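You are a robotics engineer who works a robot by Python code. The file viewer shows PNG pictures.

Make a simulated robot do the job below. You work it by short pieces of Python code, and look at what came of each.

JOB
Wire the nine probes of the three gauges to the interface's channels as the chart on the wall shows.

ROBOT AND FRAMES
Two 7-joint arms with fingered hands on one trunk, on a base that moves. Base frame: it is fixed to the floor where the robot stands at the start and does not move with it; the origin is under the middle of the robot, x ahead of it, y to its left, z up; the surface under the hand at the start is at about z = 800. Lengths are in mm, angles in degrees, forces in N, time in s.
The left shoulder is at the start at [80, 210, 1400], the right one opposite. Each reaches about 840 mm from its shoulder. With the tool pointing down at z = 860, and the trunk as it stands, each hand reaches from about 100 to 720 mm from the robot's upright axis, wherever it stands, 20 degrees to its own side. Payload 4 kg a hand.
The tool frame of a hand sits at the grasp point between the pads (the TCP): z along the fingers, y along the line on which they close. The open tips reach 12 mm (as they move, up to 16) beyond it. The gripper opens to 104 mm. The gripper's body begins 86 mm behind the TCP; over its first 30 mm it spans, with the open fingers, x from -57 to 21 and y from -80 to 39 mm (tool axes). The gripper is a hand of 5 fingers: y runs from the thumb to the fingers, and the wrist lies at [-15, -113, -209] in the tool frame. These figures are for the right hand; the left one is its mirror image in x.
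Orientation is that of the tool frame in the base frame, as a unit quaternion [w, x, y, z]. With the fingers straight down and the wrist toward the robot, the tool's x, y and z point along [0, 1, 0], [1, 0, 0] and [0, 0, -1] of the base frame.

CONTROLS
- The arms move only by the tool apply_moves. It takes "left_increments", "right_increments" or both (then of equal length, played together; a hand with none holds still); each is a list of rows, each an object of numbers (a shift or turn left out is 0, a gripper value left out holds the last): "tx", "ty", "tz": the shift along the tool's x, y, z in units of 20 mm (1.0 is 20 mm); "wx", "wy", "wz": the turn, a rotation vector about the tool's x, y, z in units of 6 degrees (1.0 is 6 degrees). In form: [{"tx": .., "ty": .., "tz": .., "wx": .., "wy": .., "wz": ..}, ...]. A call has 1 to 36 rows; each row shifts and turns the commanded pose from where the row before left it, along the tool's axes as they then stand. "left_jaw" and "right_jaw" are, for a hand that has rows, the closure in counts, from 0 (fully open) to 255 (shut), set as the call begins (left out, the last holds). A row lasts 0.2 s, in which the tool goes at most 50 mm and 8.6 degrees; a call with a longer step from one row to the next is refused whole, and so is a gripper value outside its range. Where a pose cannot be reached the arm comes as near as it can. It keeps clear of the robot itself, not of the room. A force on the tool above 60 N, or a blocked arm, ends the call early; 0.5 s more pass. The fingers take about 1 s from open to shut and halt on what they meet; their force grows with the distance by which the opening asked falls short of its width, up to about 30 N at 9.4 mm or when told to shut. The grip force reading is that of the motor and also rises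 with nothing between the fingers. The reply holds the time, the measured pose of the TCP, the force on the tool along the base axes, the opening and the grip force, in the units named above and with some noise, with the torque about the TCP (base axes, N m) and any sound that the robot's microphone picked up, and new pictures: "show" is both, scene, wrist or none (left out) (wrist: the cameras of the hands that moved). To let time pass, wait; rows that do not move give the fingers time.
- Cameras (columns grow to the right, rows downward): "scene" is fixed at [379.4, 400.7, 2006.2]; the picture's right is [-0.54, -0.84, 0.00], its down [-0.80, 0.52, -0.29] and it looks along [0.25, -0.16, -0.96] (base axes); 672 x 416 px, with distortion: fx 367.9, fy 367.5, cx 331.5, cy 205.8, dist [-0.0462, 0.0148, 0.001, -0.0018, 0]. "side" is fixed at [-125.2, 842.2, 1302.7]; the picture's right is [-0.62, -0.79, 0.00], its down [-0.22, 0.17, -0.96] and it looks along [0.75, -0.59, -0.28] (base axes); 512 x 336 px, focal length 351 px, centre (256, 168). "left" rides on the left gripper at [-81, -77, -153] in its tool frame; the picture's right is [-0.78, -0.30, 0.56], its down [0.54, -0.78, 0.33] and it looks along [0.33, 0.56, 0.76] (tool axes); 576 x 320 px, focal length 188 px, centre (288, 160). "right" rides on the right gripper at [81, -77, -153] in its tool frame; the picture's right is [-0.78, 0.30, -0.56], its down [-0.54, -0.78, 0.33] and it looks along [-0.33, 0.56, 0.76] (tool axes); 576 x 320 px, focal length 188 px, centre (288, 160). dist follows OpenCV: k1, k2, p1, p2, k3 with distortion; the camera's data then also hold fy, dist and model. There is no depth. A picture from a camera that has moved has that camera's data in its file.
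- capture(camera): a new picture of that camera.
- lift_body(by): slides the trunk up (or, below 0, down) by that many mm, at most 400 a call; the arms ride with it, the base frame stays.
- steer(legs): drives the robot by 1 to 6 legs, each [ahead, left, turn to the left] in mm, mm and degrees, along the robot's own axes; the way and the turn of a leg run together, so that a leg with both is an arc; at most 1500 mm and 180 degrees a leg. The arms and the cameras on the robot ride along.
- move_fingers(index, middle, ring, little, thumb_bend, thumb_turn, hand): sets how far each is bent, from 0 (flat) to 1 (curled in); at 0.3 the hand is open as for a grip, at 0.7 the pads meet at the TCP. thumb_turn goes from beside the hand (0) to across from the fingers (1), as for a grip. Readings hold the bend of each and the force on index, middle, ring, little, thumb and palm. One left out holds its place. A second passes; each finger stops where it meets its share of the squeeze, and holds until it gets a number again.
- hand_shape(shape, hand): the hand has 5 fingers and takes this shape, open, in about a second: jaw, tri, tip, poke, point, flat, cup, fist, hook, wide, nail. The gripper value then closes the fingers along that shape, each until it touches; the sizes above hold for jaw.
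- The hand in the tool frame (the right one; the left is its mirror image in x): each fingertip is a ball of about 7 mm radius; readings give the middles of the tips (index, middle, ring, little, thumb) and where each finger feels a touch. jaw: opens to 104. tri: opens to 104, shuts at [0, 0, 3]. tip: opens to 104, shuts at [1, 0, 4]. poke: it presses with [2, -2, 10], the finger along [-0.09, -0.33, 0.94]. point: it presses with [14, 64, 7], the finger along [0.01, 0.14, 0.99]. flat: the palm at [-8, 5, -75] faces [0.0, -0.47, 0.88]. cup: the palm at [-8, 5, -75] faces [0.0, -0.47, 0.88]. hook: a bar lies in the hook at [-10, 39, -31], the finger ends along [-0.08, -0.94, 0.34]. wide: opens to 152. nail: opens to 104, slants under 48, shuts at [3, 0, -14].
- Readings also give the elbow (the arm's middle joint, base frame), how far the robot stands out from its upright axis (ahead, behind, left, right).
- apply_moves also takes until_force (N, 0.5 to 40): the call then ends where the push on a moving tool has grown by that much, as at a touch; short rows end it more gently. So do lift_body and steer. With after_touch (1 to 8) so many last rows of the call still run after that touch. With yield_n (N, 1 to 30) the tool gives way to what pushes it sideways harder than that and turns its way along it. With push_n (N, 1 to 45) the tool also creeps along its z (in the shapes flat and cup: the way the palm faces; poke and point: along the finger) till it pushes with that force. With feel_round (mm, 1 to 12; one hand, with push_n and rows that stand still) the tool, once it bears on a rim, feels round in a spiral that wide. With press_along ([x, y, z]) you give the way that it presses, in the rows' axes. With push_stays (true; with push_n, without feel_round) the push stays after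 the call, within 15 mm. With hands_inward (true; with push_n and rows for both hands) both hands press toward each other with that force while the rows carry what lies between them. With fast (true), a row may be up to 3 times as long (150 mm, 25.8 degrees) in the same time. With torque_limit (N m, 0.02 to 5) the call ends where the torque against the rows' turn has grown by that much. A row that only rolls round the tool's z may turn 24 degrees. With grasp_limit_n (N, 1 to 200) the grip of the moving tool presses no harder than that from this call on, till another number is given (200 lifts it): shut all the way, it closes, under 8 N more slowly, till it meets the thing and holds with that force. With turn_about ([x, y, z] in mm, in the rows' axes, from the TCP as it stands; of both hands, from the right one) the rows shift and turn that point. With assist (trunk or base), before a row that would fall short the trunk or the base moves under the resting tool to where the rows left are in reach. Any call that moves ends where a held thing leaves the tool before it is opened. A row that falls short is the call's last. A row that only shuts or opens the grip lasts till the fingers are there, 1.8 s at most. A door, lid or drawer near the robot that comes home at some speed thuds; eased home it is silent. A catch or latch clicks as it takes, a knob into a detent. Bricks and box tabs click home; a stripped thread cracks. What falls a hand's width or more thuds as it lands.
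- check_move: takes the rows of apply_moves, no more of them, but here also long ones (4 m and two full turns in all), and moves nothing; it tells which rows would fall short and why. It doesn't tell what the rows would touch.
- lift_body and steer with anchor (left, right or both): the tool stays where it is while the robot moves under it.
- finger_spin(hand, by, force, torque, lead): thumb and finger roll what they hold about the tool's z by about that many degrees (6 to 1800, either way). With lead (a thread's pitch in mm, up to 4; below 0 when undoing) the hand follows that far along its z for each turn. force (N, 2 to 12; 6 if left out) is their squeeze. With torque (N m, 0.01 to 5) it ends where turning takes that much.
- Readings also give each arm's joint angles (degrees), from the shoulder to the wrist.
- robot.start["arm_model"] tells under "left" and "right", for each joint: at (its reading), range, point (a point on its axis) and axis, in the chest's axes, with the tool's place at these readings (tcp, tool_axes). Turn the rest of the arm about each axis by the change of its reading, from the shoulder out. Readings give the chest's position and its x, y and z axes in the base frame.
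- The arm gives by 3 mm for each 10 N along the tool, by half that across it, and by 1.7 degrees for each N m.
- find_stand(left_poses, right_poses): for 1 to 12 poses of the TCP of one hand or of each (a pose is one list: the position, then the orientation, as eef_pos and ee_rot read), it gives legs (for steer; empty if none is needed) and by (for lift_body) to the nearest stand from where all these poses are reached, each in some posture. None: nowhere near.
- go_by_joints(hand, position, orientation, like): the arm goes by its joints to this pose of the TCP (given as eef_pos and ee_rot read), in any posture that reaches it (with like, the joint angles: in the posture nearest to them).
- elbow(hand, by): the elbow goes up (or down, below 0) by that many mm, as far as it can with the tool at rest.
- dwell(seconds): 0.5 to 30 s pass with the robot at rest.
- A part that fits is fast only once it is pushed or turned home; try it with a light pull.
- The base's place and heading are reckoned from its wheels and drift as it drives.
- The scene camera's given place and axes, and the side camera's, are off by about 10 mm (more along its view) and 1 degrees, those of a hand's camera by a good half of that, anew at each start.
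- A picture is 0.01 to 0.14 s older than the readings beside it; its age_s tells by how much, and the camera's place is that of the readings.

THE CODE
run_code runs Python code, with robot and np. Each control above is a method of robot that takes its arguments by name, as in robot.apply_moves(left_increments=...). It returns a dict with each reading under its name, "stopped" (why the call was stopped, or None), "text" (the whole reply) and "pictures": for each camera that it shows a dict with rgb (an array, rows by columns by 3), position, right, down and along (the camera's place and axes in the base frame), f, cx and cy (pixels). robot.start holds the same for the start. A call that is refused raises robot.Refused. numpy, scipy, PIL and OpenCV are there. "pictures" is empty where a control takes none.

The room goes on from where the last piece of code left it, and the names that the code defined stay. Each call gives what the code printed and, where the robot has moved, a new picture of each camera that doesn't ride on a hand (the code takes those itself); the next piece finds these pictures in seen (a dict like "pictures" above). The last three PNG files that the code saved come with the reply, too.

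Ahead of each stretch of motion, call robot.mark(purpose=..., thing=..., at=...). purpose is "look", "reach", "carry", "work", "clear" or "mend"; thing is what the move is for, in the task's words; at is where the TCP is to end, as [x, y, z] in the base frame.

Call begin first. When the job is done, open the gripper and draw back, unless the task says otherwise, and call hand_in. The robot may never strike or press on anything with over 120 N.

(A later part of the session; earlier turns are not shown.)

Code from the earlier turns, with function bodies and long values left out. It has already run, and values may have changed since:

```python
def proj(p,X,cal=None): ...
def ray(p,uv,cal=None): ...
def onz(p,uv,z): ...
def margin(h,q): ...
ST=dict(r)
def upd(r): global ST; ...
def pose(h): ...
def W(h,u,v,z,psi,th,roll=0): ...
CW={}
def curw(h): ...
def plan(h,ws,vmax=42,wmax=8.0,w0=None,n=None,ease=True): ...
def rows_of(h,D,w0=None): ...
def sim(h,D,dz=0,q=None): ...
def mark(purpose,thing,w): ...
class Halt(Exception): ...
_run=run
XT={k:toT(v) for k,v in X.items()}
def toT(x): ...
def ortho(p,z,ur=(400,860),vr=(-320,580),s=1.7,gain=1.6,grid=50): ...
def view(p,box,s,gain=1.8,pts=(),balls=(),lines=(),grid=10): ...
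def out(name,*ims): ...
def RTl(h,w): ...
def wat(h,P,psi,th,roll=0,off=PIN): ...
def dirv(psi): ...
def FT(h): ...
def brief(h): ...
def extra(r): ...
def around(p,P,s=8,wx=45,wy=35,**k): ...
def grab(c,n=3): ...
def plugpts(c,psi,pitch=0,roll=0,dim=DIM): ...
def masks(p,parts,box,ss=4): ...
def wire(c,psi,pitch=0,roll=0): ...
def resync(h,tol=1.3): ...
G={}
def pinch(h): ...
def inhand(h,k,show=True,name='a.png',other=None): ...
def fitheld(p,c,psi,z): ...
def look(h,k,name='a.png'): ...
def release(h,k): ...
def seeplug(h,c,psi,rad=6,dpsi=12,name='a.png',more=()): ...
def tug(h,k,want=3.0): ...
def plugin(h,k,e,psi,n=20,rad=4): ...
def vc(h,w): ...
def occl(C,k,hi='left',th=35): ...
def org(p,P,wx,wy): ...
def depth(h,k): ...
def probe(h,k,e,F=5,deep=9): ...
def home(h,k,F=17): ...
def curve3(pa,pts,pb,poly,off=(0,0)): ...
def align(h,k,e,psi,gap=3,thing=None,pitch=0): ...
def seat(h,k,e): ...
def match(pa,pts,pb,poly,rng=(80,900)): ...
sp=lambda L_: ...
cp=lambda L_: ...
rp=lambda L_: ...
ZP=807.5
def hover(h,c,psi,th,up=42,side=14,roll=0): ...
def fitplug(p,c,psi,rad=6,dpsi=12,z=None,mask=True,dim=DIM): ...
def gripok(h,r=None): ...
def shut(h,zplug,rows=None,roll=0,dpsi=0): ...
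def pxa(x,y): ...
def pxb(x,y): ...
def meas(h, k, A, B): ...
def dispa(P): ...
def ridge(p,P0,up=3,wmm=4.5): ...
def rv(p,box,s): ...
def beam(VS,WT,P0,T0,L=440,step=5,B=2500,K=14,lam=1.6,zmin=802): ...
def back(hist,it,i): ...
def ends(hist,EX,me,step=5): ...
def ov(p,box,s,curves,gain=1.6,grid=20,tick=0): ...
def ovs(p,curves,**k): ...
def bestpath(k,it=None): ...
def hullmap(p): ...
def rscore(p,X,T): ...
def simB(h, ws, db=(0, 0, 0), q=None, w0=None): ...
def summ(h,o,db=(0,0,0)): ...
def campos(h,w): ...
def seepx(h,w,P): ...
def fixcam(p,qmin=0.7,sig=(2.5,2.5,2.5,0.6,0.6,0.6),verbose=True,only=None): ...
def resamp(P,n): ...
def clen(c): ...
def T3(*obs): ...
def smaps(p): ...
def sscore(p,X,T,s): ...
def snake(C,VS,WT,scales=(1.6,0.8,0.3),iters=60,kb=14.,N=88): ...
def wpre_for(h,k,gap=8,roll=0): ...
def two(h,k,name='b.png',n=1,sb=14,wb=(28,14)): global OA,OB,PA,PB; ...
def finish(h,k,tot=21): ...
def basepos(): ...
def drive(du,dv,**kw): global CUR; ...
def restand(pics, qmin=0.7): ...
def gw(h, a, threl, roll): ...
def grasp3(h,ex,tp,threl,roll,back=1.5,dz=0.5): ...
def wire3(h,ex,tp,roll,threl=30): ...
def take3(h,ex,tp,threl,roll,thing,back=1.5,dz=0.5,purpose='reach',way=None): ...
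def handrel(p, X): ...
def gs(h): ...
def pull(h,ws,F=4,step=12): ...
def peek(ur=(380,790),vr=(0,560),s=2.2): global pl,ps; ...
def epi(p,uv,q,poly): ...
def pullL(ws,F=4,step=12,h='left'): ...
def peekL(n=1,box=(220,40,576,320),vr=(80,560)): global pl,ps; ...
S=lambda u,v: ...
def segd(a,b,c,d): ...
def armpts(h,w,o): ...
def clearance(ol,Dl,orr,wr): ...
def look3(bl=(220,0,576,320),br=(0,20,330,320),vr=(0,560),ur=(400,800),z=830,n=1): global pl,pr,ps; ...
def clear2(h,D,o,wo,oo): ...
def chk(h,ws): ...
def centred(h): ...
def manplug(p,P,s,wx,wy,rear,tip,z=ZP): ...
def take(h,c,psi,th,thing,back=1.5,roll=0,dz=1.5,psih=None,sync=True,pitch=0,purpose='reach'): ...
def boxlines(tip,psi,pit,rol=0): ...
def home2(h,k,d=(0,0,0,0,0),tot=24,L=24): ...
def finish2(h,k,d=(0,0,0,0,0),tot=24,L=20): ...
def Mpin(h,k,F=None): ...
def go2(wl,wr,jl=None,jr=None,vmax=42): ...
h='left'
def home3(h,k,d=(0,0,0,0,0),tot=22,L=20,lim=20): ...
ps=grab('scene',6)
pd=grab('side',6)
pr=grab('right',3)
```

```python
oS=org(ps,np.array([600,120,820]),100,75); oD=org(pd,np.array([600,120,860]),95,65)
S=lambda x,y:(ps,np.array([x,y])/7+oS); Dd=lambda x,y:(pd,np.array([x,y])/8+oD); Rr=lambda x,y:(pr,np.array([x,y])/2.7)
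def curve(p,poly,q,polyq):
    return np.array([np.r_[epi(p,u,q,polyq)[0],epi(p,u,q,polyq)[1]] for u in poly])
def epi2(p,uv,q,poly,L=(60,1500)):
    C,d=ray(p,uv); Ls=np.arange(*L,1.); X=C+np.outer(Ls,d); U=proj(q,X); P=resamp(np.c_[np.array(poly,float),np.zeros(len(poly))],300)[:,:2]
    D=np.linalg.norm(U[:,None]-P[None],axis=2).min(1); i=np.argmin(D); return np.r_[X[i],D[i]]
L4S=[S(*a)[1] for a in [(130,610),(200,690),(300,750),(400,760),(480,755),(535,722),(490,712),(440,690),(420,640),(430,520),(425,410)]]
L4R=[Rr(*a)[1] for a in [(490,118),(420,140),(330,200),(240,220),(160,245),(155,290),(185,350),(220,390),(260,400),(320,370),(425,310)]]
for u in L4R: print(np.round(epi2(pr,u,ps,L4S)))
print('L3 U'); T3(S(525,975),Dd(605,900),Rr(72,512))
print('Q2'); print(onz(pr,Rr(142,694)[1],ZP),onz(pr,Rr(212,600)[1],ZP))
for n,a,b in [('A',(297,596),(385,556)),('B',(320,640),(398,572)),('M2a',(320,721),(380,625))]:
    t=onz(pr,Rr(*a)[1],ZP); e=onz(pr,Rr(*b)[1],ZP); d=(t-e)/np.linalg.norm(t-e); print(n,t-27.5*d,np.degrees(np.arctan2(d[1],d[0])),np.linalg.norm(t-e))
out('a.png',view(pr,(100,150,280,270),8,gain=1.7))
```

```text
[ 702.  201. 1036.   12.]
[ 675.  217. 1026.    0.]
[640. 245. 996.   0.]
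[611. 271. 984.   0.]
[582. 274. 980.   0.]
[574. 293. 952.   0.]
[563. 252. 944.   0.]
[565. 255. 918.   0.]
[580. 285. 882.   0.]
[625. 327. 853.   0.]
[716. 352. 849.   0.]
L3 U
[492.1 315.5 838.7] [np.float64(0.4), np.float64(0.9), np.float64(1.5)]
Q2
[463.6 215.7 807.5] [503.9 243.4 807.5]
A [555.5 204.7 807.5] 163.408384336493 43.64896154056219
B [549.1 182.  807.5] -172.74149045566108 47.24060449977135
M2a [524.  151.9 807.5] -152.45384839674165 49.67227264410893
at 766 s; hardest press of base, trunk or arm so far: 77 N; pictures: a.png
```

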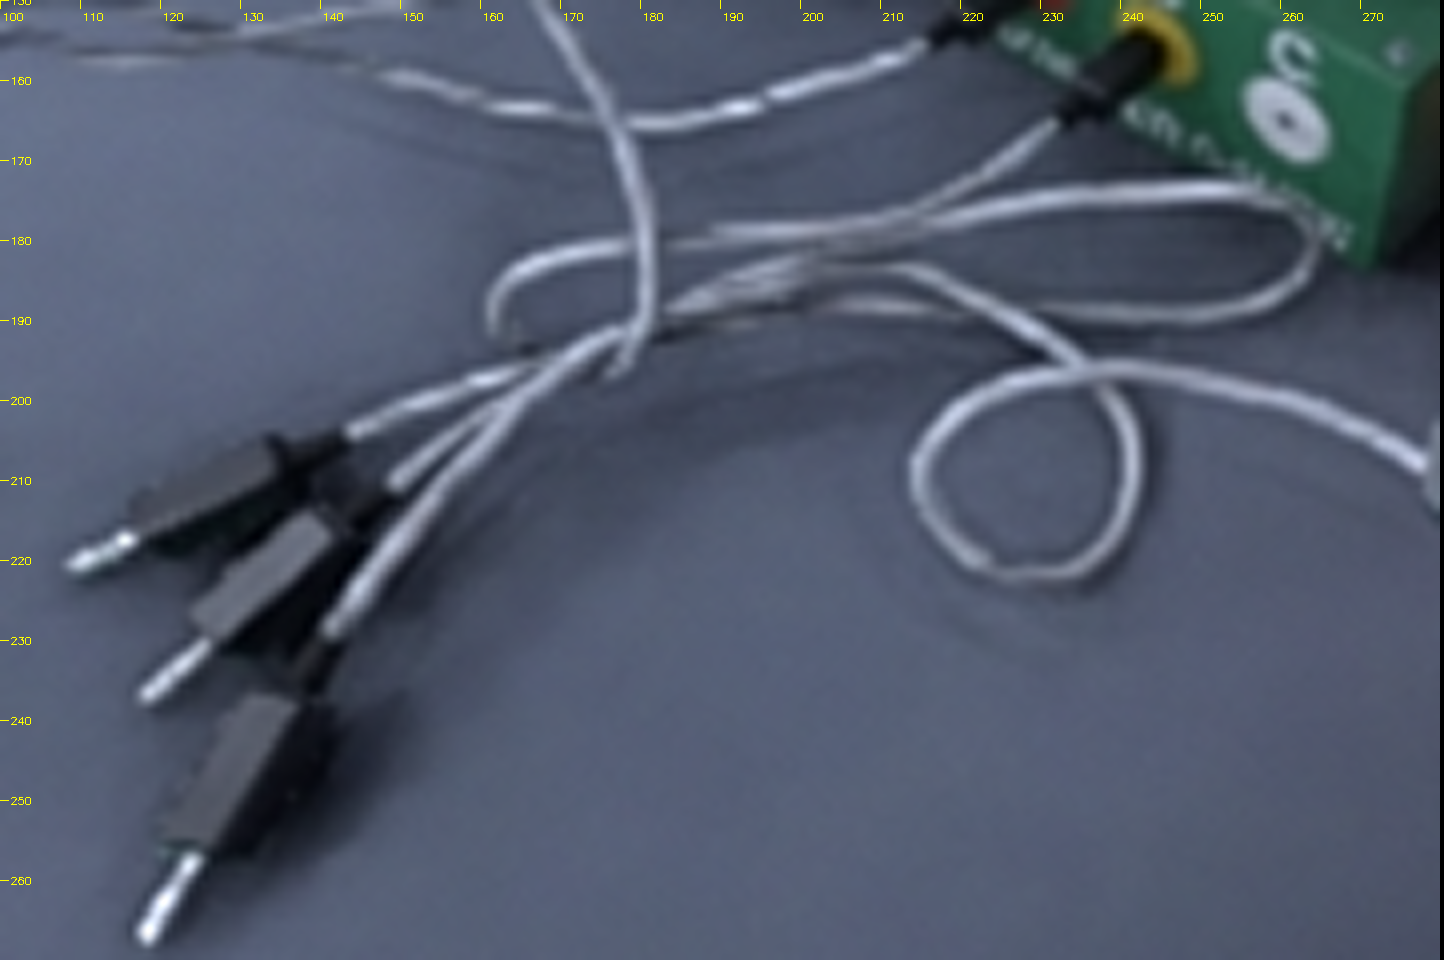

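```python
def handpts(h,w):
    s=1 if h=='right' else -1; R=RTl(h,w)
    L=[(0,20,3,9),(0,-20,3,9),(5,38,-30,11),(0,-40,-30,13),(5,45,-62,12),(-10,-55,-70,22),(-14,35,-50,14),(-30,35,-52,14),(-45,30,-58,14),(-14,5,-48,11),(-30,5,-50,11),(-45,5,-55,11),
       (3,15,-98,22),(-38,15,-98,22),(0,-30,-112,26),(-35,-30,-112,26),(-15,-65,-148,42),(-15,-113,-209,48),(81,-77,-153,26),(45,-80,-165,22)]
    L=np.array(L,float); L[:,0]*=s
    return w[:3]+L[:,:3]@R.T,L[:,3]
def clr(h,w,C):
    P,r=handpts(h,w); d=np.linalg.norm(P[:,None]-C[None],axis=2)-r[:,None]; i=np.unravel_index(np.argmin(d),d.shape); return d.min(),i[0],C[i[1]]
def poly(*P,n=40): return resamp(np.array(P,float),n)
M3S=None
M3R=[Rr(*a)[1] for a in [(440,90),(405,105),(397,150),(402,230),(415,310),(440,380),(470,440),(487,480),(485,520)]]
M3D=[Dd(*a)[1] for a in [(270,95),(330,150),(390,230),(460,320),(540,420),(600,480),(650,540),(665,580),(660,640)]]
for u in M3R: print(np.round(epi2(pr,u,pd,M3D)))
CAB=dict(L4=poly((710,216,1031),(675,217,1026),(640,245,996),(600,272,982),(570,280,950),(565,255,918),(580,285,882),(625,327,853),(710,350,845)),
 L3=poly((710,170,843),(660,175,830),(620,260,840),(570,270,890),(520,300,870),(492,315,839),(504,243,808)),
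 L2=poly((710,128,1031),(660,165,985),(600,235,920),(570,270,890),(620,265,850),(710,266,843)),
 L1=poly((710,304,1031),(660,310,1020),(655,370,980),(700,410,960),(700,340,940),(670,300,860),(710,308,843)),
 M3=poly((710,260,1031),(690,240,1000),(650,178,900),(615,140,845)))
CA=np.vstack(list(CAB.values()))
def viewsearch(h,target,lo,hi,N=40000,C=CA,minaz=45,maxel=30,seed=0,side=1,mc=35):
    rg=np.random.default_rng(seed); out_=[]
    for w in rg.uniform(lo,hi,(N,6)):
        c=campos(h,w)[0]; d=c-target; az=np.degrees(np.arctan2(side*d[1],-d[0])); el=np.degrees(np.arctan2(d[2],np.hypot(d[0],d[1])))
        if az<minaz or az>75 or abs(el)>maxel: continue
        x,y,z=seepx(h,w,target); x=x if h=='left' else 576-x
        if z<50 or not(20<y<300 and 25<x<555 and (x>325 or y<95)): continue
        P,r=handpts(h,w)
        if (P[:,2]-r).min()<835 or (P[:,0]+r).max()>715 or clr(h,w,C)[0]<mc: continue
        out_.append((z,w,az,el))
    out_.sort(key=lambda a:a[0]); return out_
vs=viewsearch('left',XT['DC'],[430,250,850,-160,0,-30],[660,470,1050,-40,60,30],N=60000)
k=0
for z,w,az,el in vs[:200]:
    o=sim('left',plan('left',[w],n=6))
    if max(a[1] for a in o)<1 and margin('left',o[-1][0]).min()>8:
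        print(np.round(w),z,round(az),round(el),np.round(campos('left',w)[0]),seepx('left',w,XT['DC']),summ('left',o)); k+=1
        if k>11: break
```

```text
[ 715.  257. 1033.    0.]
[ 696.  259. 1027.    0.]
[ 681.  252. 1010.    0.]
[663. 237. 978.   0.]
[647. 219. 944.   0.]
[637. 198. 912.   0.]
[630. 174. 884.   0.]
[625. 160. 863.   0.]
[614. 157. 836.   0.]
[579. 377. 854. -68.  24.  -8.] 221.0 51 30 [ 535.  348. 1036.] [542.  57. 221.] q[-57, -11, 44, 97, 6, -53, 46] err0 m50/17 elb[171, 512, 1039]
[629. 381. 855. -66.  30.  -1.] 223.0 55 29 [ 557.  358. 1029.] [547. 121. 223.] q[-52, -7, 44, 90, 7, -40, 41] err0 m55/18 elb[181, 489, 1034]
[614. 433. 861. -81.  26. -27.] 225.0 70 30 [ 626.  427. 1050.] [554.  27. 225.] q[-25, 23, 51, 77, 6, -85, -2] err0 m30/18 elb[310, 402, 1048]
[584. 405. 852. -71.  28. -13.] 236.0 57 28 [ 550.  394. 1038.] [544.  62. 236.] q[-50, -6, 51, 93, 20, -58, 25] err0 m54/17 elb[182, 483, 1033]
[628. 415. 906. -42.  54.  13.] 236.0 50 27 [ 498.  385. 1040.] [548. 295. 236.] q[-52, -21, 28, 92, -72, -27, 147] err0 m25/18 elb[138, 553, 1057]
[615. 412. 856. -74.  30. -17.] 241.0 64 29 [ 592.  411. 1044.] [540.  82. 241.] q[-37, 9, 52, 85, 18, -69, 11] err0 m46/18 elb[239, 427, 1032]
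[620. 446. 869. -82.  25. -17.] 244.0 67 29 [ 599.  435. 1057.] [543.  40. 244.] q[-26, 17, 51, 83, 13, -78, -6] err0 m37/18 elb[281, 413, 1039]
[625. 442. 859. -87.  19.   6.] 244.0 56 24 [ 530.  411. 1020.] [526.  23. 244.] q[-40, -3, 50, 89, 30, -48, -13] err0 m58/18 elb[191, 466, 1031]
[654. 416. 873. -47.  51.  -3.] 245.0 61 27 [ 559.  419. 1037.] [533. 277. 245.] q[-58, -13, 47, 87, -1, -22, 79] err0 m49/18 elb[166, 520, 1041]
[591. 415. 861. -81.  30. -29.] 245.0 68 30 [ 608.  423. 1049.] [518.  30. 245.] q[-29, 18, 53, 80, 11, -87, 2] err0 m28/18 elb[287, 406, 1041]
[632. 419. 858. -65.  36.  -2.] 245.0 60 27 [ 558.  412. 1032.] [553. 149. 245.] q[-49, -7, 51, 88, 26, -39, 25] err0 m58/18 elb[178, 487, 1034]
[622. 390. 857. -59.  43.  19.] 245.0 47 21 [489. 362. 989.] [537. 172. 245.] q[-49, -18, 28, 84, -85, -13, 143] err0 m29/18 elb[142, 536, 1051]
at 766 s; hardest press of base, trunk or arm so far: 77 N; pictures: none, as the robot has not moved
```

```python
def pathclr(h,D,C=None):
    C=CA if C is None else C
    m=[(round(clr(h,w,C)[0]),i,int(clr(h,w,C)[1]),np.round(clr(h,w,C)[2]).tolist()) for i,w in enumerate(D)]; return m
CAB['M3']=poly((710,260,1031),(696,259,1027),(681,252,1010),(663,237,978),(647,219,944),(637,198,912),(630,174,884),(625,160,863),(614,157,836)); CA=np.vstack(list(CAB.values()))
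w0=CW['left'].copy()
wl=[w0+[-10,0,26,0,0,0],W('left',640,235,1095,-8,16,-10),W('left',530,350,1030,-45,24,-8),W('left',575,405,880,-70,30,-8)]
wg,wh=hover('right',np.array([551,192,ZP]),172,5,up=48,side=6); print(wg,wh)
wr=[W('right',560,70,930,135,16,-5),wh]
n=max(len(plan('left',wl)),len(plan('right',wr))); Dl=plan('left',wl,n=n); Dr=plan('right',wr,n=n); ol=sim('left',Dl); orr=sim('right',Dr)
print(n,summ('left',ol),summ('right',orr))
print([a[0] for a in pathclr('left',Dl)]); print([a[0] for a in pathclr('right',Dr)]); print(pathclr('right',[wg,wh]))
print(min(clear2('left',[Dl[i]],[ol[i]],Dr[i],orr[i]) for i in range(n)))
print(seepx('left',wl[-1],XT['DC']),campos('left',wl[-1])[0],seepx('left',wl[-1],[610,160,830]))
```

```text
[553.3 191.7 813.2 172.    5.    0. ] [552.5 185.7 861.2 172.    5.    0. ]
13 q[-72, -24, 57, 101, 21, -48, 48] err0 m35/8 elb[166, 578, 1060] q[23, 15, -35, 80, 45, -84, -70] err0 m31/21 elb[278, 5, 1035]
[23, 41, 62, 77, 81, 88, 93, 96, 94, 85, 78, 76, 76]
[137, 127, 118, 108, 97, 85, 73, 63, 51, 37, 24, 12, 7]
[(11, 0, 13, [612.0, 222.0, 930.0]), (7, 1, 8, [612.0, 222.0, 930.0])]
(221, 0, (1, 2), (1, 2))
[511.  90. 277.] [ 523.8  393.1 1062. ] [491. 181. 231.]
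at 766 s; hardest press of base, trunk or arm so far: 77 N; pictures: none, as the robot has not moved
```

```python
wg,wh=hover('right',np.array([545,184,ZP]),175,5,up=46,side=6); wr[-1]=wh
mark('reach',"free lead for DIAMETER C",wg)
go2(wl,wr)
pr=grab('right',2); pl=grab('left',2)
out('a.png',around(pr,np.array([550,185,ZP]),8,85,60,gain=1.8,grid=0))
out('b.png',around(pl,np.array([630,150,830]),7,100,75,gain=1.8,grid=0))
```

```text
left w [576.8 403.1 879.9 -69.8  30.3  -8.1] dcmd [ 1.8 -1.9 -0.1  0.2  0.3 -0.1] F [ 0.2 -0.  -0.9] wid 26.1 gf 0.1 q [-86 -33  59 102  20 -44  64] elb [ 191  630 1083] cz 1329.4
right w [545.2 178.  858.5 174.5   5.4   0.1] dcmd [-1.5  0.1 -0.7 -0.5  0.4  0.1] F [ 0.7 -0.3  0.1] wid 25.5 gf 0.0 q [ 15  13 -23  80  42 -89 -75] elb [ 270   21 1035] cz 1329.4
at 770 s; hardest press of base, trunk or arm so far: 77 N; pictures: scene, side, a.png, b.png
```

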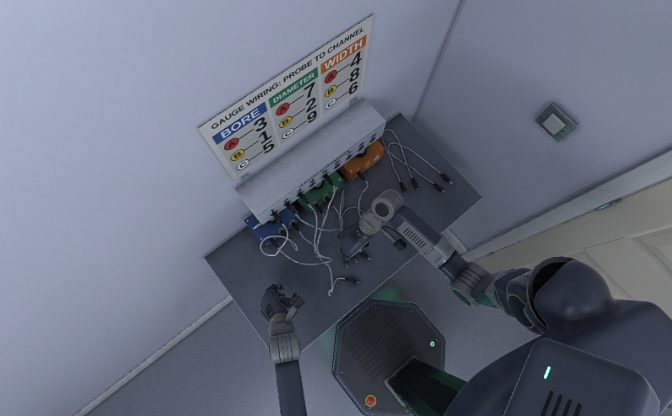

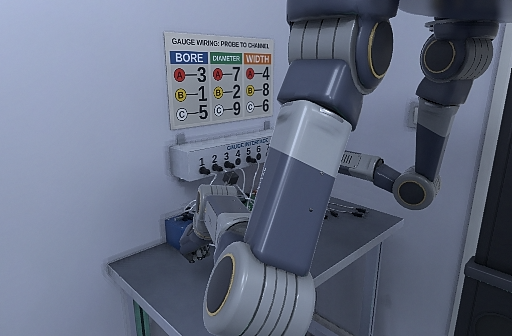

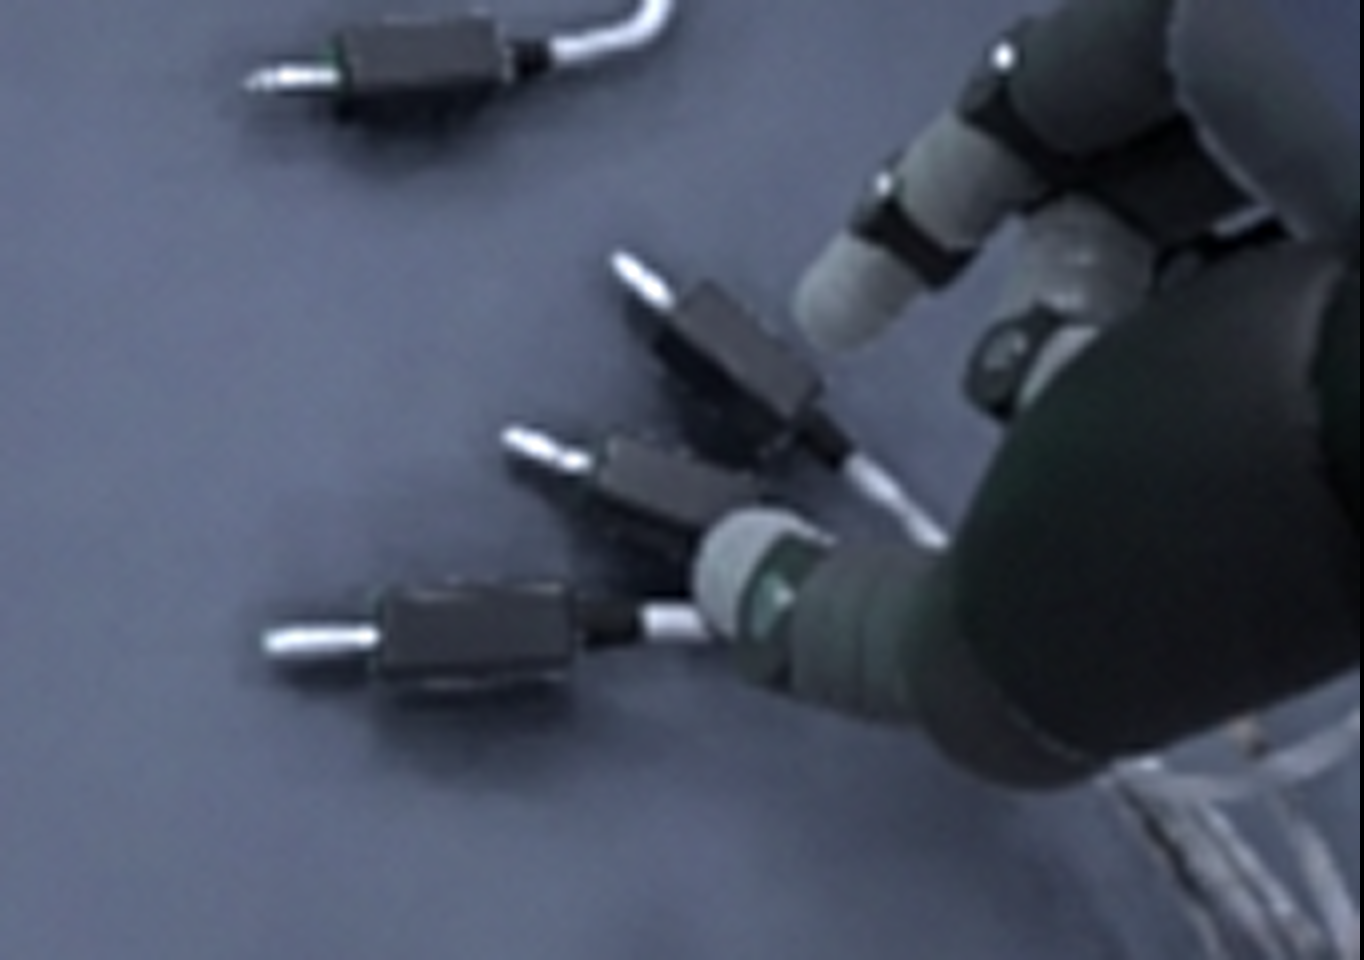

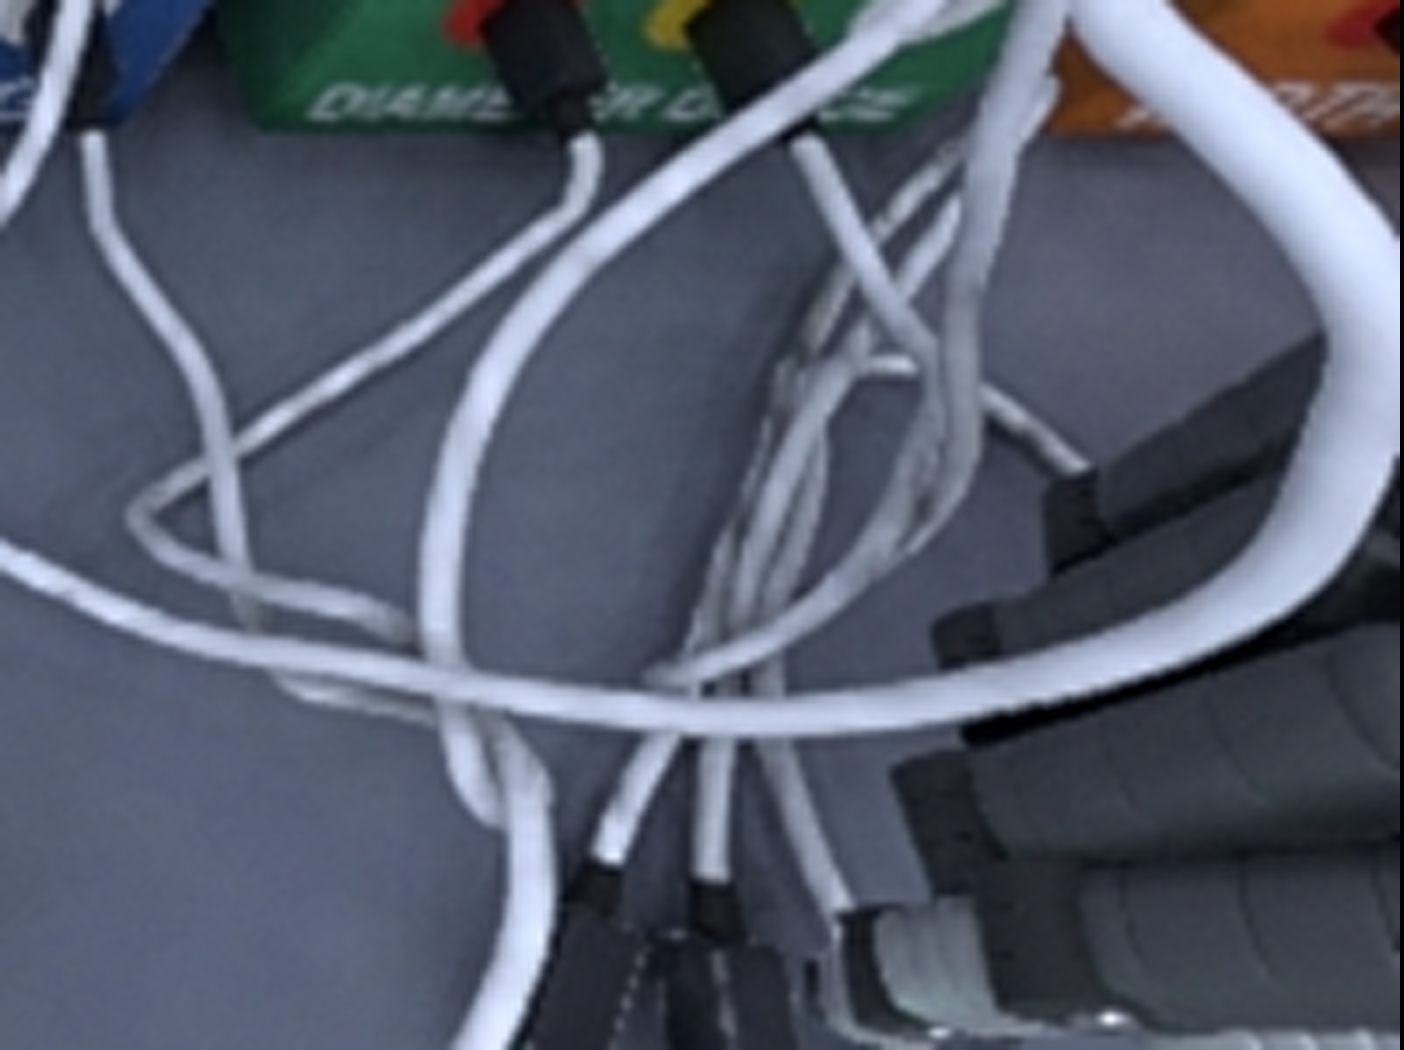

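```python
P0=np.array([550,185,ZP]); oR=org(pr,P0,85,60); oL=org(pl,P0,50,45)
out('b.png',around(pl,P0,11,50,45,gain=2.2,grid=0))
for n,a,b in [('A',(615,255),(850,460)),('B',(505,432),(850,560)),('M2a',(265,640),(640,622))]:
    print(n); manplug(pr,P0,8,85,60,b,a)
```

```text
A
manual [553.5 208.2 807.5] 161.7 len 53.1
B
manual [547.  182.3 807.5] -177.8 len 62.1
M2a
manual [523.6 151.9 807.5] -158.5 len 54.5
at 770 s; hardest press of base, trunk or arm so far: 77 N; pictures: b.png
```

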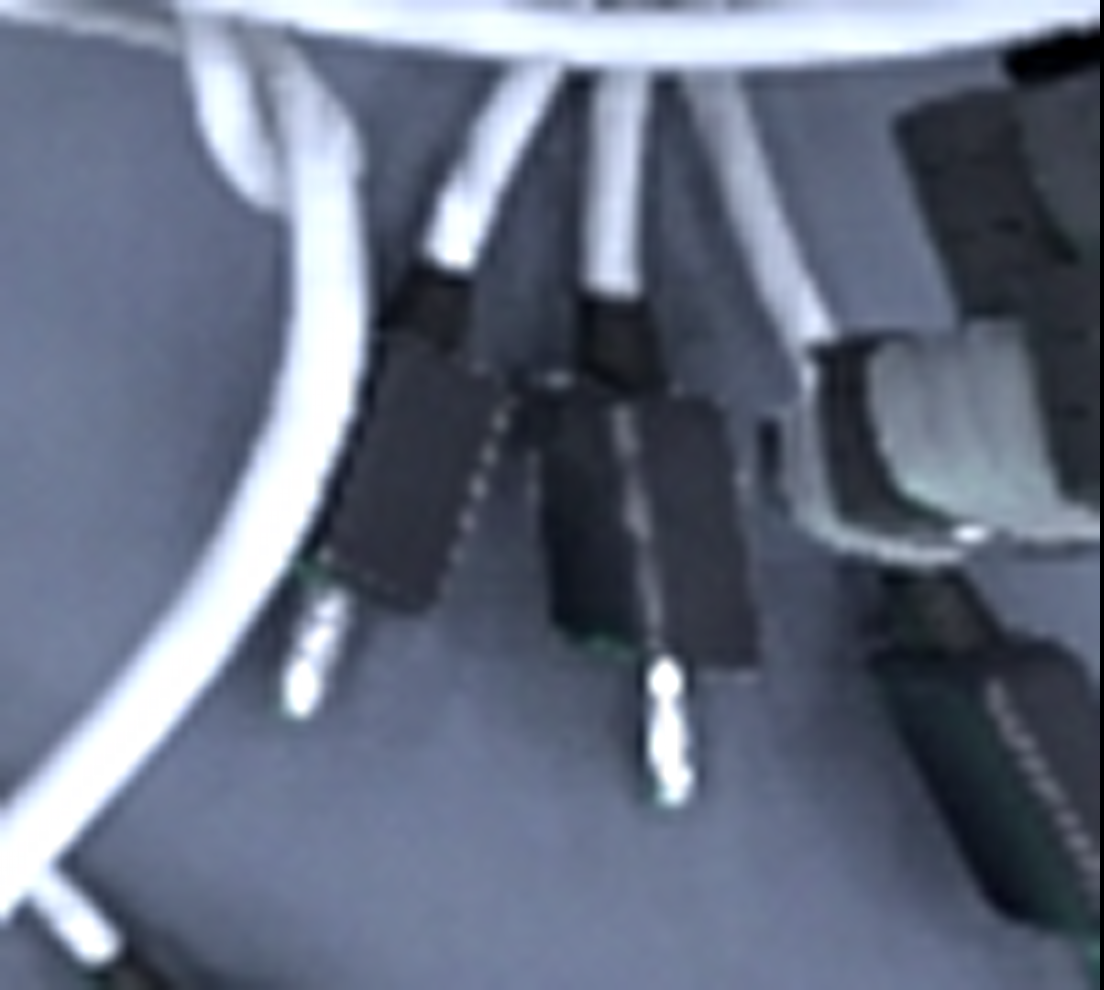

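```python
fixcam(pl); 
Rp=lambda x,y:(pr,np.array([x,y])/8+oR); Lp=lambda x,y:(pl,np.array([x,y])/11+oL)
At=T3(Rp(615,255),Lp(297,715)); Ae=T3(Rp(850,460),Lp(445,268)); Bt=T3(Rp(505,432),Lp(672,802)); Bf=T3(Rp(597,466),Lp(664,655))
d=At-Ae; print(np.linalg.norm(d),np.degrees(np.arctan2(d[1],d[0])),np.degrees(np.arcsin(d[2]/np.linalg.norm(d))),At-27.5*d/np.linalg.norm(d))
Be=onz(pl,Lp(615,295)[1],815); d=Bt-Be; print(Be,np.linalg.norm(d),np.degrees(np.arctan2(d[1],d[0])))
```

```text
left 2 nz [-0.4  0.2 -0.5 -0.   0.1 -0. ] rms 0.02
[527.2 217.6 806.1] [np.float64(0.4), np.float64(0.5)]
[572.1 195.5 817.5] [np.float64(0.4), np.float64(0.4)]
[520.  182.1 805.4] [np.float64(0.1), np.float64(0.1)]
[534.  181.  809.8] [np.float64(0.3), np.float64(0.3)]
51.32705210107095 153.7080254568865 -12.919594352125674 [551.3 205.8 812.2]
[569.8 176.5 815. ] 50.98463635854059 173.60689797948692
at 770 s; hardest press of base, trunk or arm so far: 77 N; pictures: none, as the robot has not moved
```

```python
LIM=20
def shut(h,zplug,rows=None,roll=0,dpsi=0):
    r=upd(robot.apply_moves(**{h+'_increments':(rows or [])+[dict(tx=0.)]*(4-len(rows or [])),h+'_jaw':255},grasp_limit_n=LIM)); extra(r)
    print('grip',ST[h+'_width'],ST[h+'_finger forces'],r.get(h+'_touch'),FT(h))
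    if not gripok(h): raise Halt('no grip')
    t,R=pose(h); P=toT(t+R@pinch(h)); G[h]=dict(th=float(curw(h)[4]),dz=float(P[2]-zplug),roll=roll,dpsi=dpsi); print(G[h],P)
h='right'; cA=np.array([551.3,205.8,812.2]); psiA=153.7
wg=wat(h,cA+dirv(psiA)*1.5+[0,0,0.3],psiA,0,6); print(wg,pathclr(h,[wg]))
wsx=[W(h,520,212,842,160,14,4),W(h,470,208,862,170,24,0),W(h,400,195,880,178,26,0),W(h,345,185,890,180,24,0)]
D=plan(h,wsx,w0=wg); o=sim(h,np.vstack([plan(h,[wg]),D])); print(summ(h,o)); print([np.round(a[2]).tolist() for a in o[-6:]],np.round(o[-1][3]))
print([a[0] for a in pathclr(h,D)])
chk(h,[wg]+wsx)
```

```text
[550.1 206.8 816.2 153.7   0.    6. ] [(1, 0, 13, [606.0, 229.0, 925.0])]
q[18, -12, -21, 104, 37, -109, -71] err0 m6/6 elb[145, 58, 1039]
[[258.0, 24.0, 1031.0], [256.0, 23.0, 1031.0], [237.0, 27.0, 1029.0], [207.0, 37.0, 1029.0], [167.0, 52.0, 1034.0], [145.0, 58.0, 1039.0]] [ 444.   71. 1075.]
[-1, 3, 14, 24, 46, 80, 119, 136]
11 every row is in reach
at 770 s; hardest press of base, trunk or arm so far: 77 N; pictures: scene, side
```

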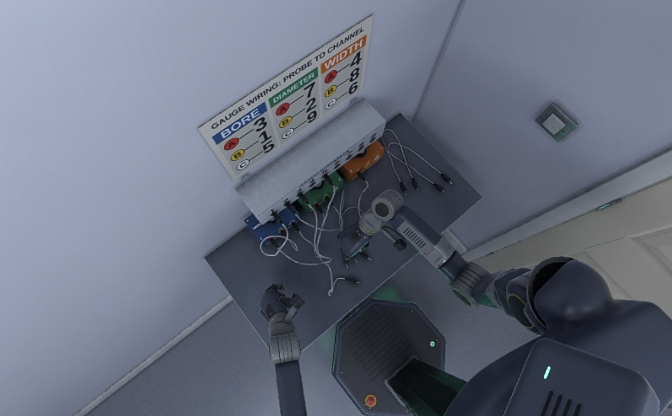

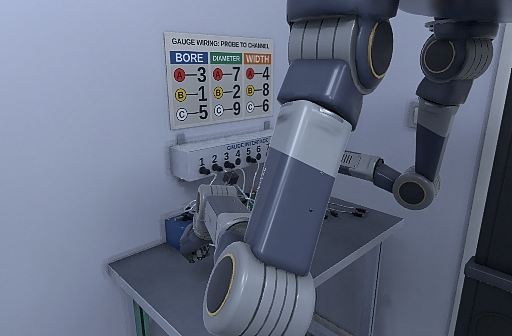

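```python
resync(h,1.8); off=np.r_[dirv(psiA+(-90))*3.0,0,0,0]; w0=CW[h].copy(); wg2=wg+off
mark('reach',"free lead for DIAMETER C",wg)
a=wg2+[0,0,20,0,0,0]
D=np.array([w0+(a-w0)*s for s in (0.3,0.65,0.92)]+[wg2+[0,0,12,0,0,0],wg2+[0,0,6,0,0,0],wg2+[0,0,2,0,0,0],wg2])
r=_run(h,D,jaw=200,until_force=3); print(ST['right_touch'],ST['right_finger forces'])
pr=grab('right',1); pl=grab('left',1)
out('a.png',around(pr,cA,10,40,32,gain=2.2,grid=0),around(pl,cA,8,48,40,gain=2.2,grid=0))
```

```text
right w [551.  210.2 816.5 153.6   0.3   6.1] dcmd [-0.4  0.7  0.3 -0.1  0.3  0.1] F [-0.9 -0.2  0.7] wid 22.7 gf 0.1 q [  9   6 -26  82  26 -67 -52] elb [ 235   32 1026] cz 1329.4
[[1.3, 9.4, 4.6], None, None, None, [-3.6, -4.2, 2.6]] [0.1, 0.1, 0.1, 0.0, 0.1, 0.1]
at 773 s; hardest press of base, trunk or arm so far: 77 N; pictures: scene, side, a.png
```

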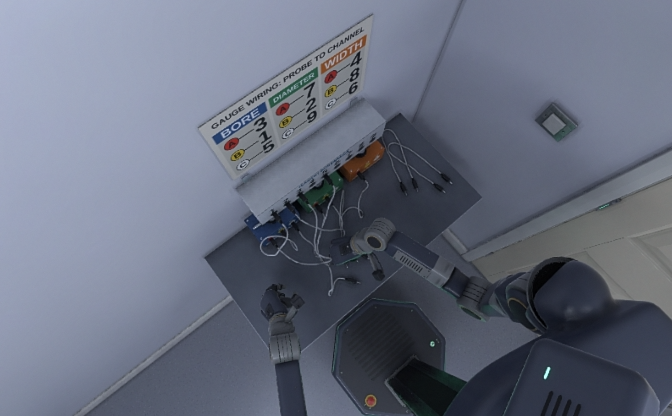

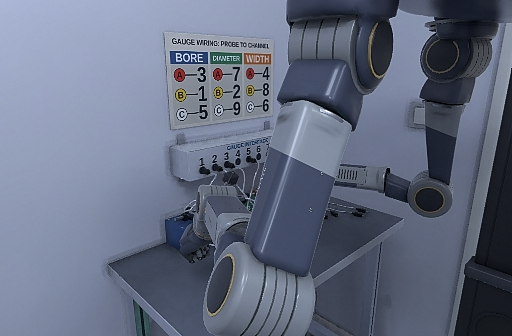

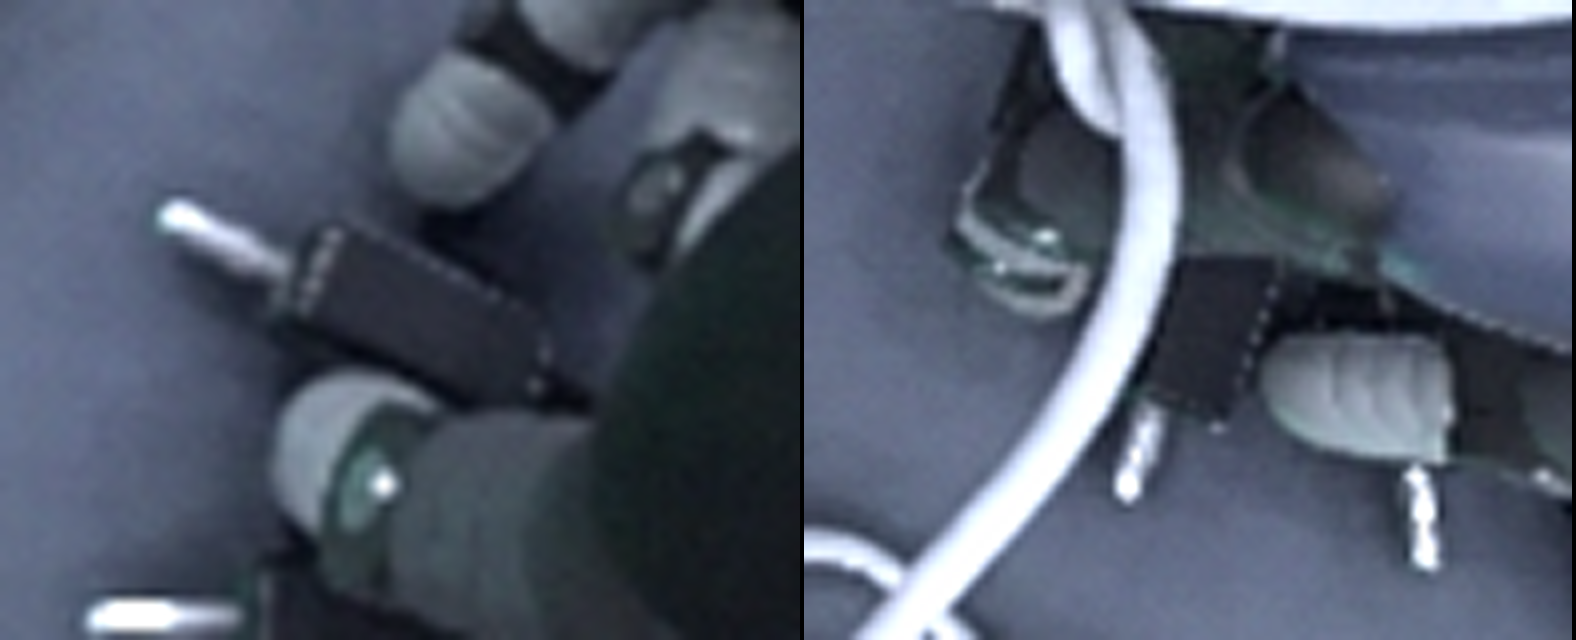

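```python
d=np.r_[-dirv(psiA-90)*3.5,0,0,0]+[0,0,-0.6,0,0,0]
rows=rows_of(h,[CW[h]+d*0.6,CW[h]+d]); CW[h]=CW[h]+d
shut(h,812.0,rows,6,0); centred(h); resync(h,1.8)
pr=grab('right',1); out('a.png',around(pr,cA,10,40,32,gain=2.2,grid=0))
```

```text
grip 8.8 [19.0, 0.0, 0.0, 0.1, 19.0, 0.1] [[0.9, 5.0, 3.6], None, None, None, [-0.3, -7.6, 1.6]] [0.  0.1 0.5]
{'th': 0.2855777495469054, 'dz': 0.6605039165823428, 'roll': 6, 'dpsi': 0} [547.8 205.3 812.7]
pinch middle [ 0.3 -1.3  2.6]
at 775 s; hardest press of base, trunk or arm so far: 77 N; pictures: scene, side, a.png
```

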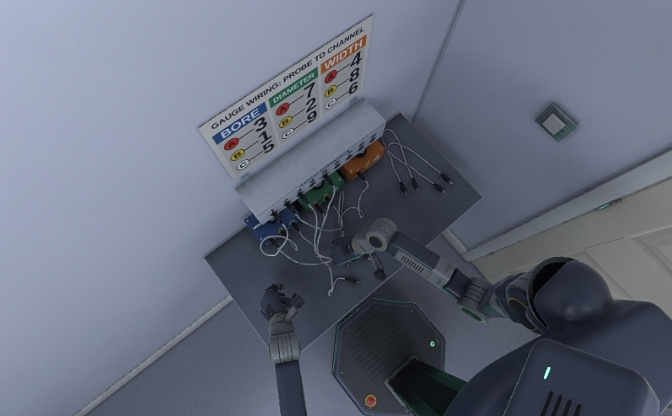

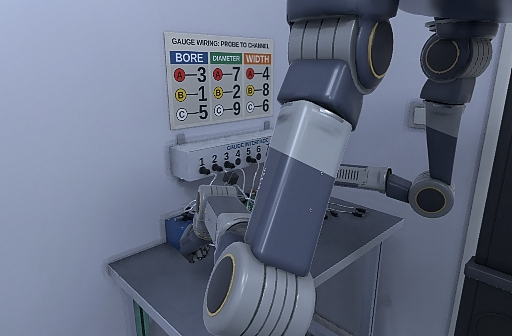

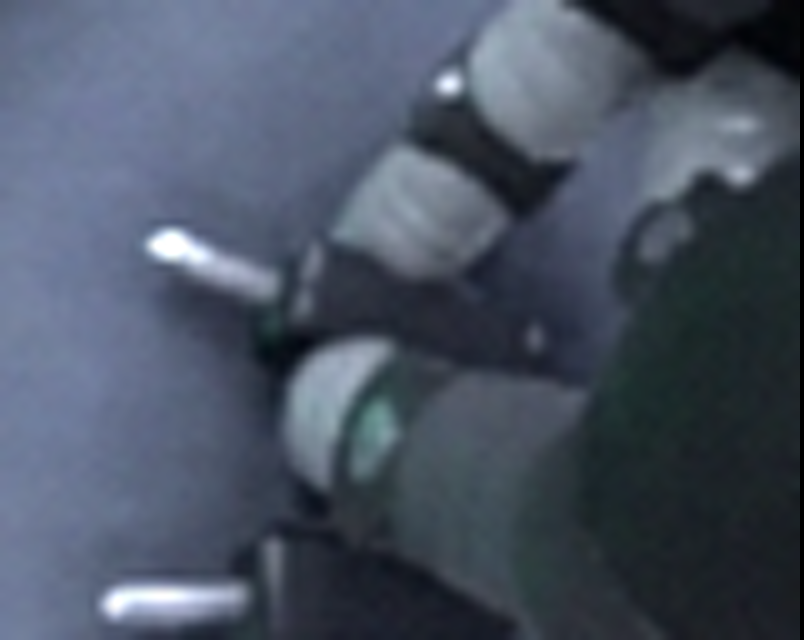

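```python
mark('work',"draw the free lead out of the loop",wsx[2])
r=pullL(wsx[:3],F=5,step=14,h='right')
pl=grab('left',1); ps=grab('scene',2)
out('a.png',view(pl,(380,60,576,320),4,gain=1.7)); out('b.png',ortho(ps,830,ur=(330,800),vr=(-50,400),s=2.0))
```

```text
right w [401.4 194.6 880.1 177.6  26.   -0.1] dcmd [ 1.4 -0.4  0.1 -0.4  0.  -0.1] F [ 0.2 -0.4  1.1] wid 7.6 gf 20.5 q [  14    0  -21   93   43 -106  -64] elb [ 203   41 1027] cz 1329.4
[18.7, 0.1, 0.1, 0.0, 18.7, 0.0] [[1.3, 6.4, 3.7], None, None, None, [-0.3, -7.2, 1.6]]
at 782 s; hardest press of base, trunk or arm so far: 77 N; pictures: scene, side, a.png, b.png
```

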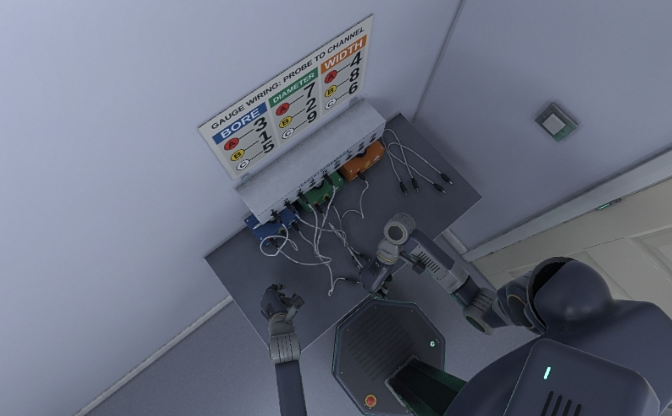

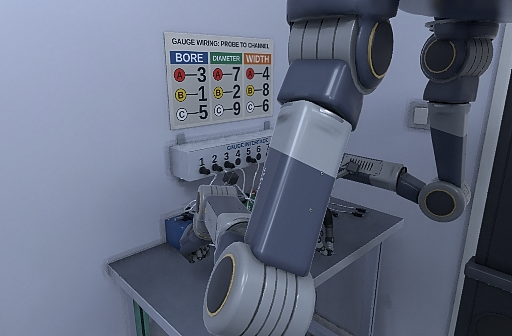

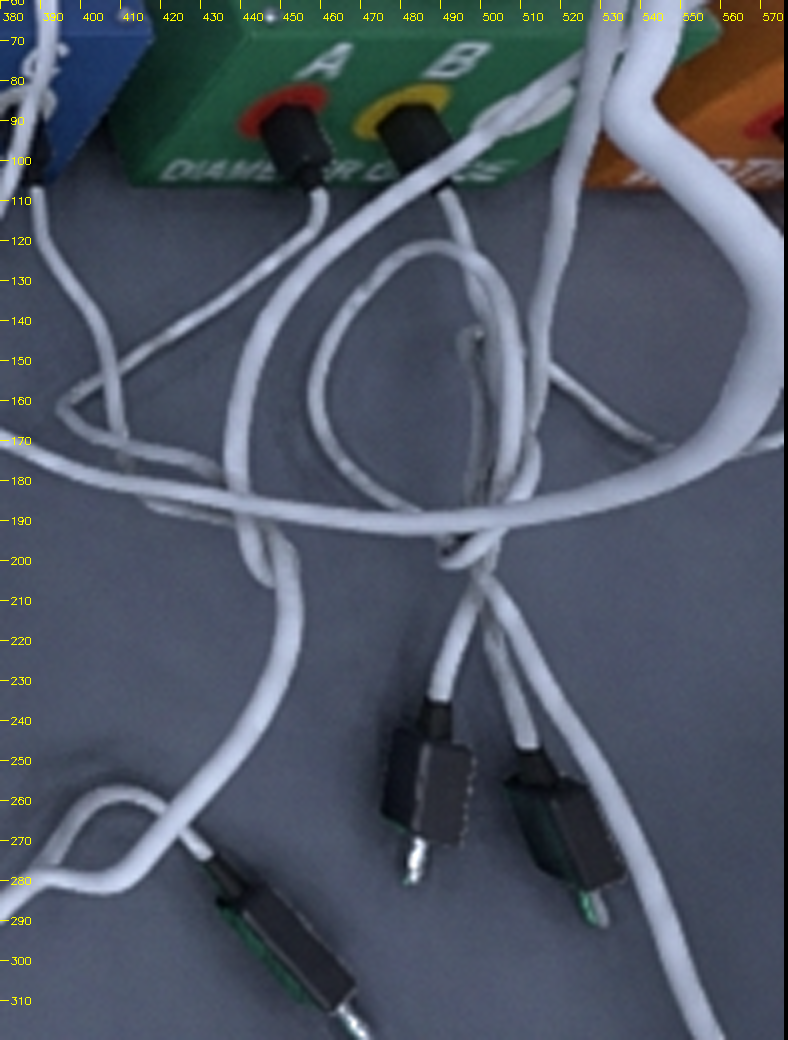

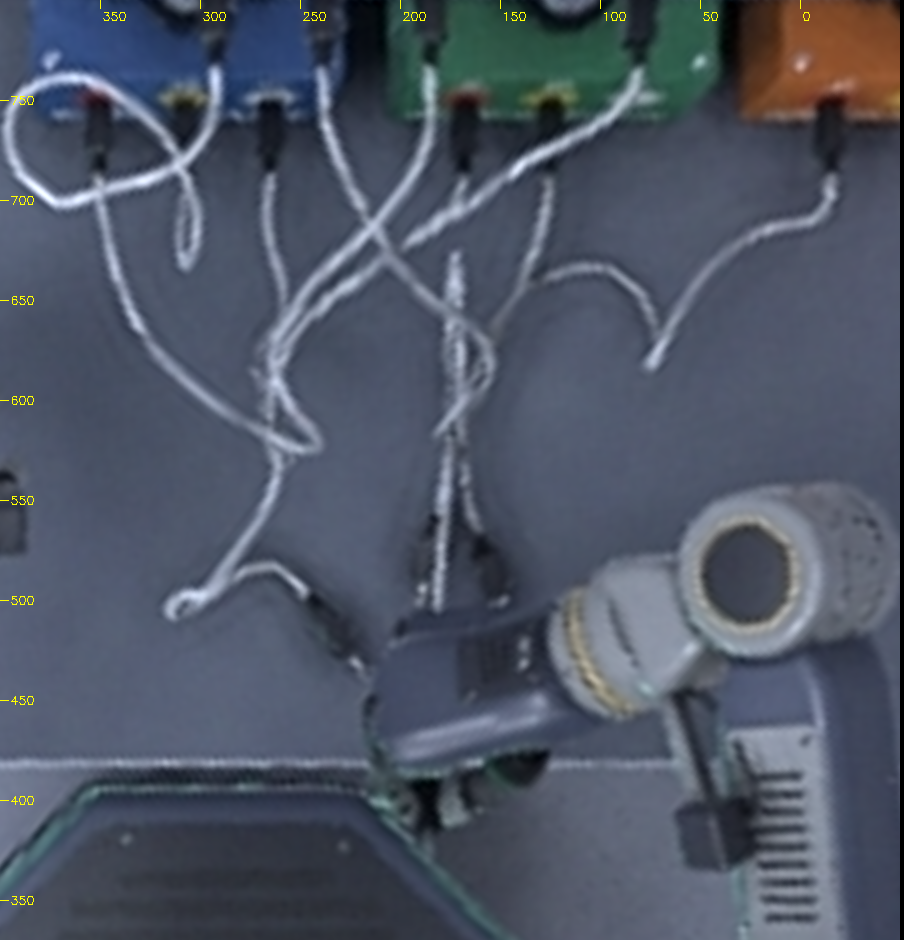

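```python
print(toT(np.array([0,0,0.])))
mark('work',"draw the free lead out of the loop",CW['right']+[-180,0,0,0,0,0])
try: drive(-180,0,until_force=5,anchor='left')
except Halt as ex: print('halt',ex)
print(gripok('right'),ST['right_touch'])
pl=grab('left',1); ps=grab('scene',2)
out('a.png',view(pl,(380,60,576,320),4,gain=1.7)); out('b.png',ortho(ps,830,ur=(200,800),vr=(-50,400),s=1.7))
```

```text
[11.  -2.5  0. ]
   > cut short: leg 1
left w [580.  402.4 878.6 -69.8  30.3  -8.1] dcmd [0. 0. 0. 0. 0. 0.] F [-0.2 -0.7 -0.2] wid 26.1 gf 0.1 q [-104  -31   78   92   24  -46   60] elb [ 186  617 1074] cz 1330.1
right w [347.8 194.6 878.8 177.6  26.1   0. ] dcmd [0. 0. 0. 0. 0. 0.] F [0.5 0.2 0.9] wid 7.6 gf 20.1 q [  14    0  -21   92   43 -106  -64] elb [ 148   40 1030] cz 1330.1
base (array([ 90.9, 251.7]), np.float64(0.4232448978836878))
True [[0.9, 5.8, 4.3], None, None, None, [1.0, -6.8, 2.1]]
at 785 s; hardest press of base, trunk or arm so far: 77 N; pictures: scene, side, a.png, b.png
```

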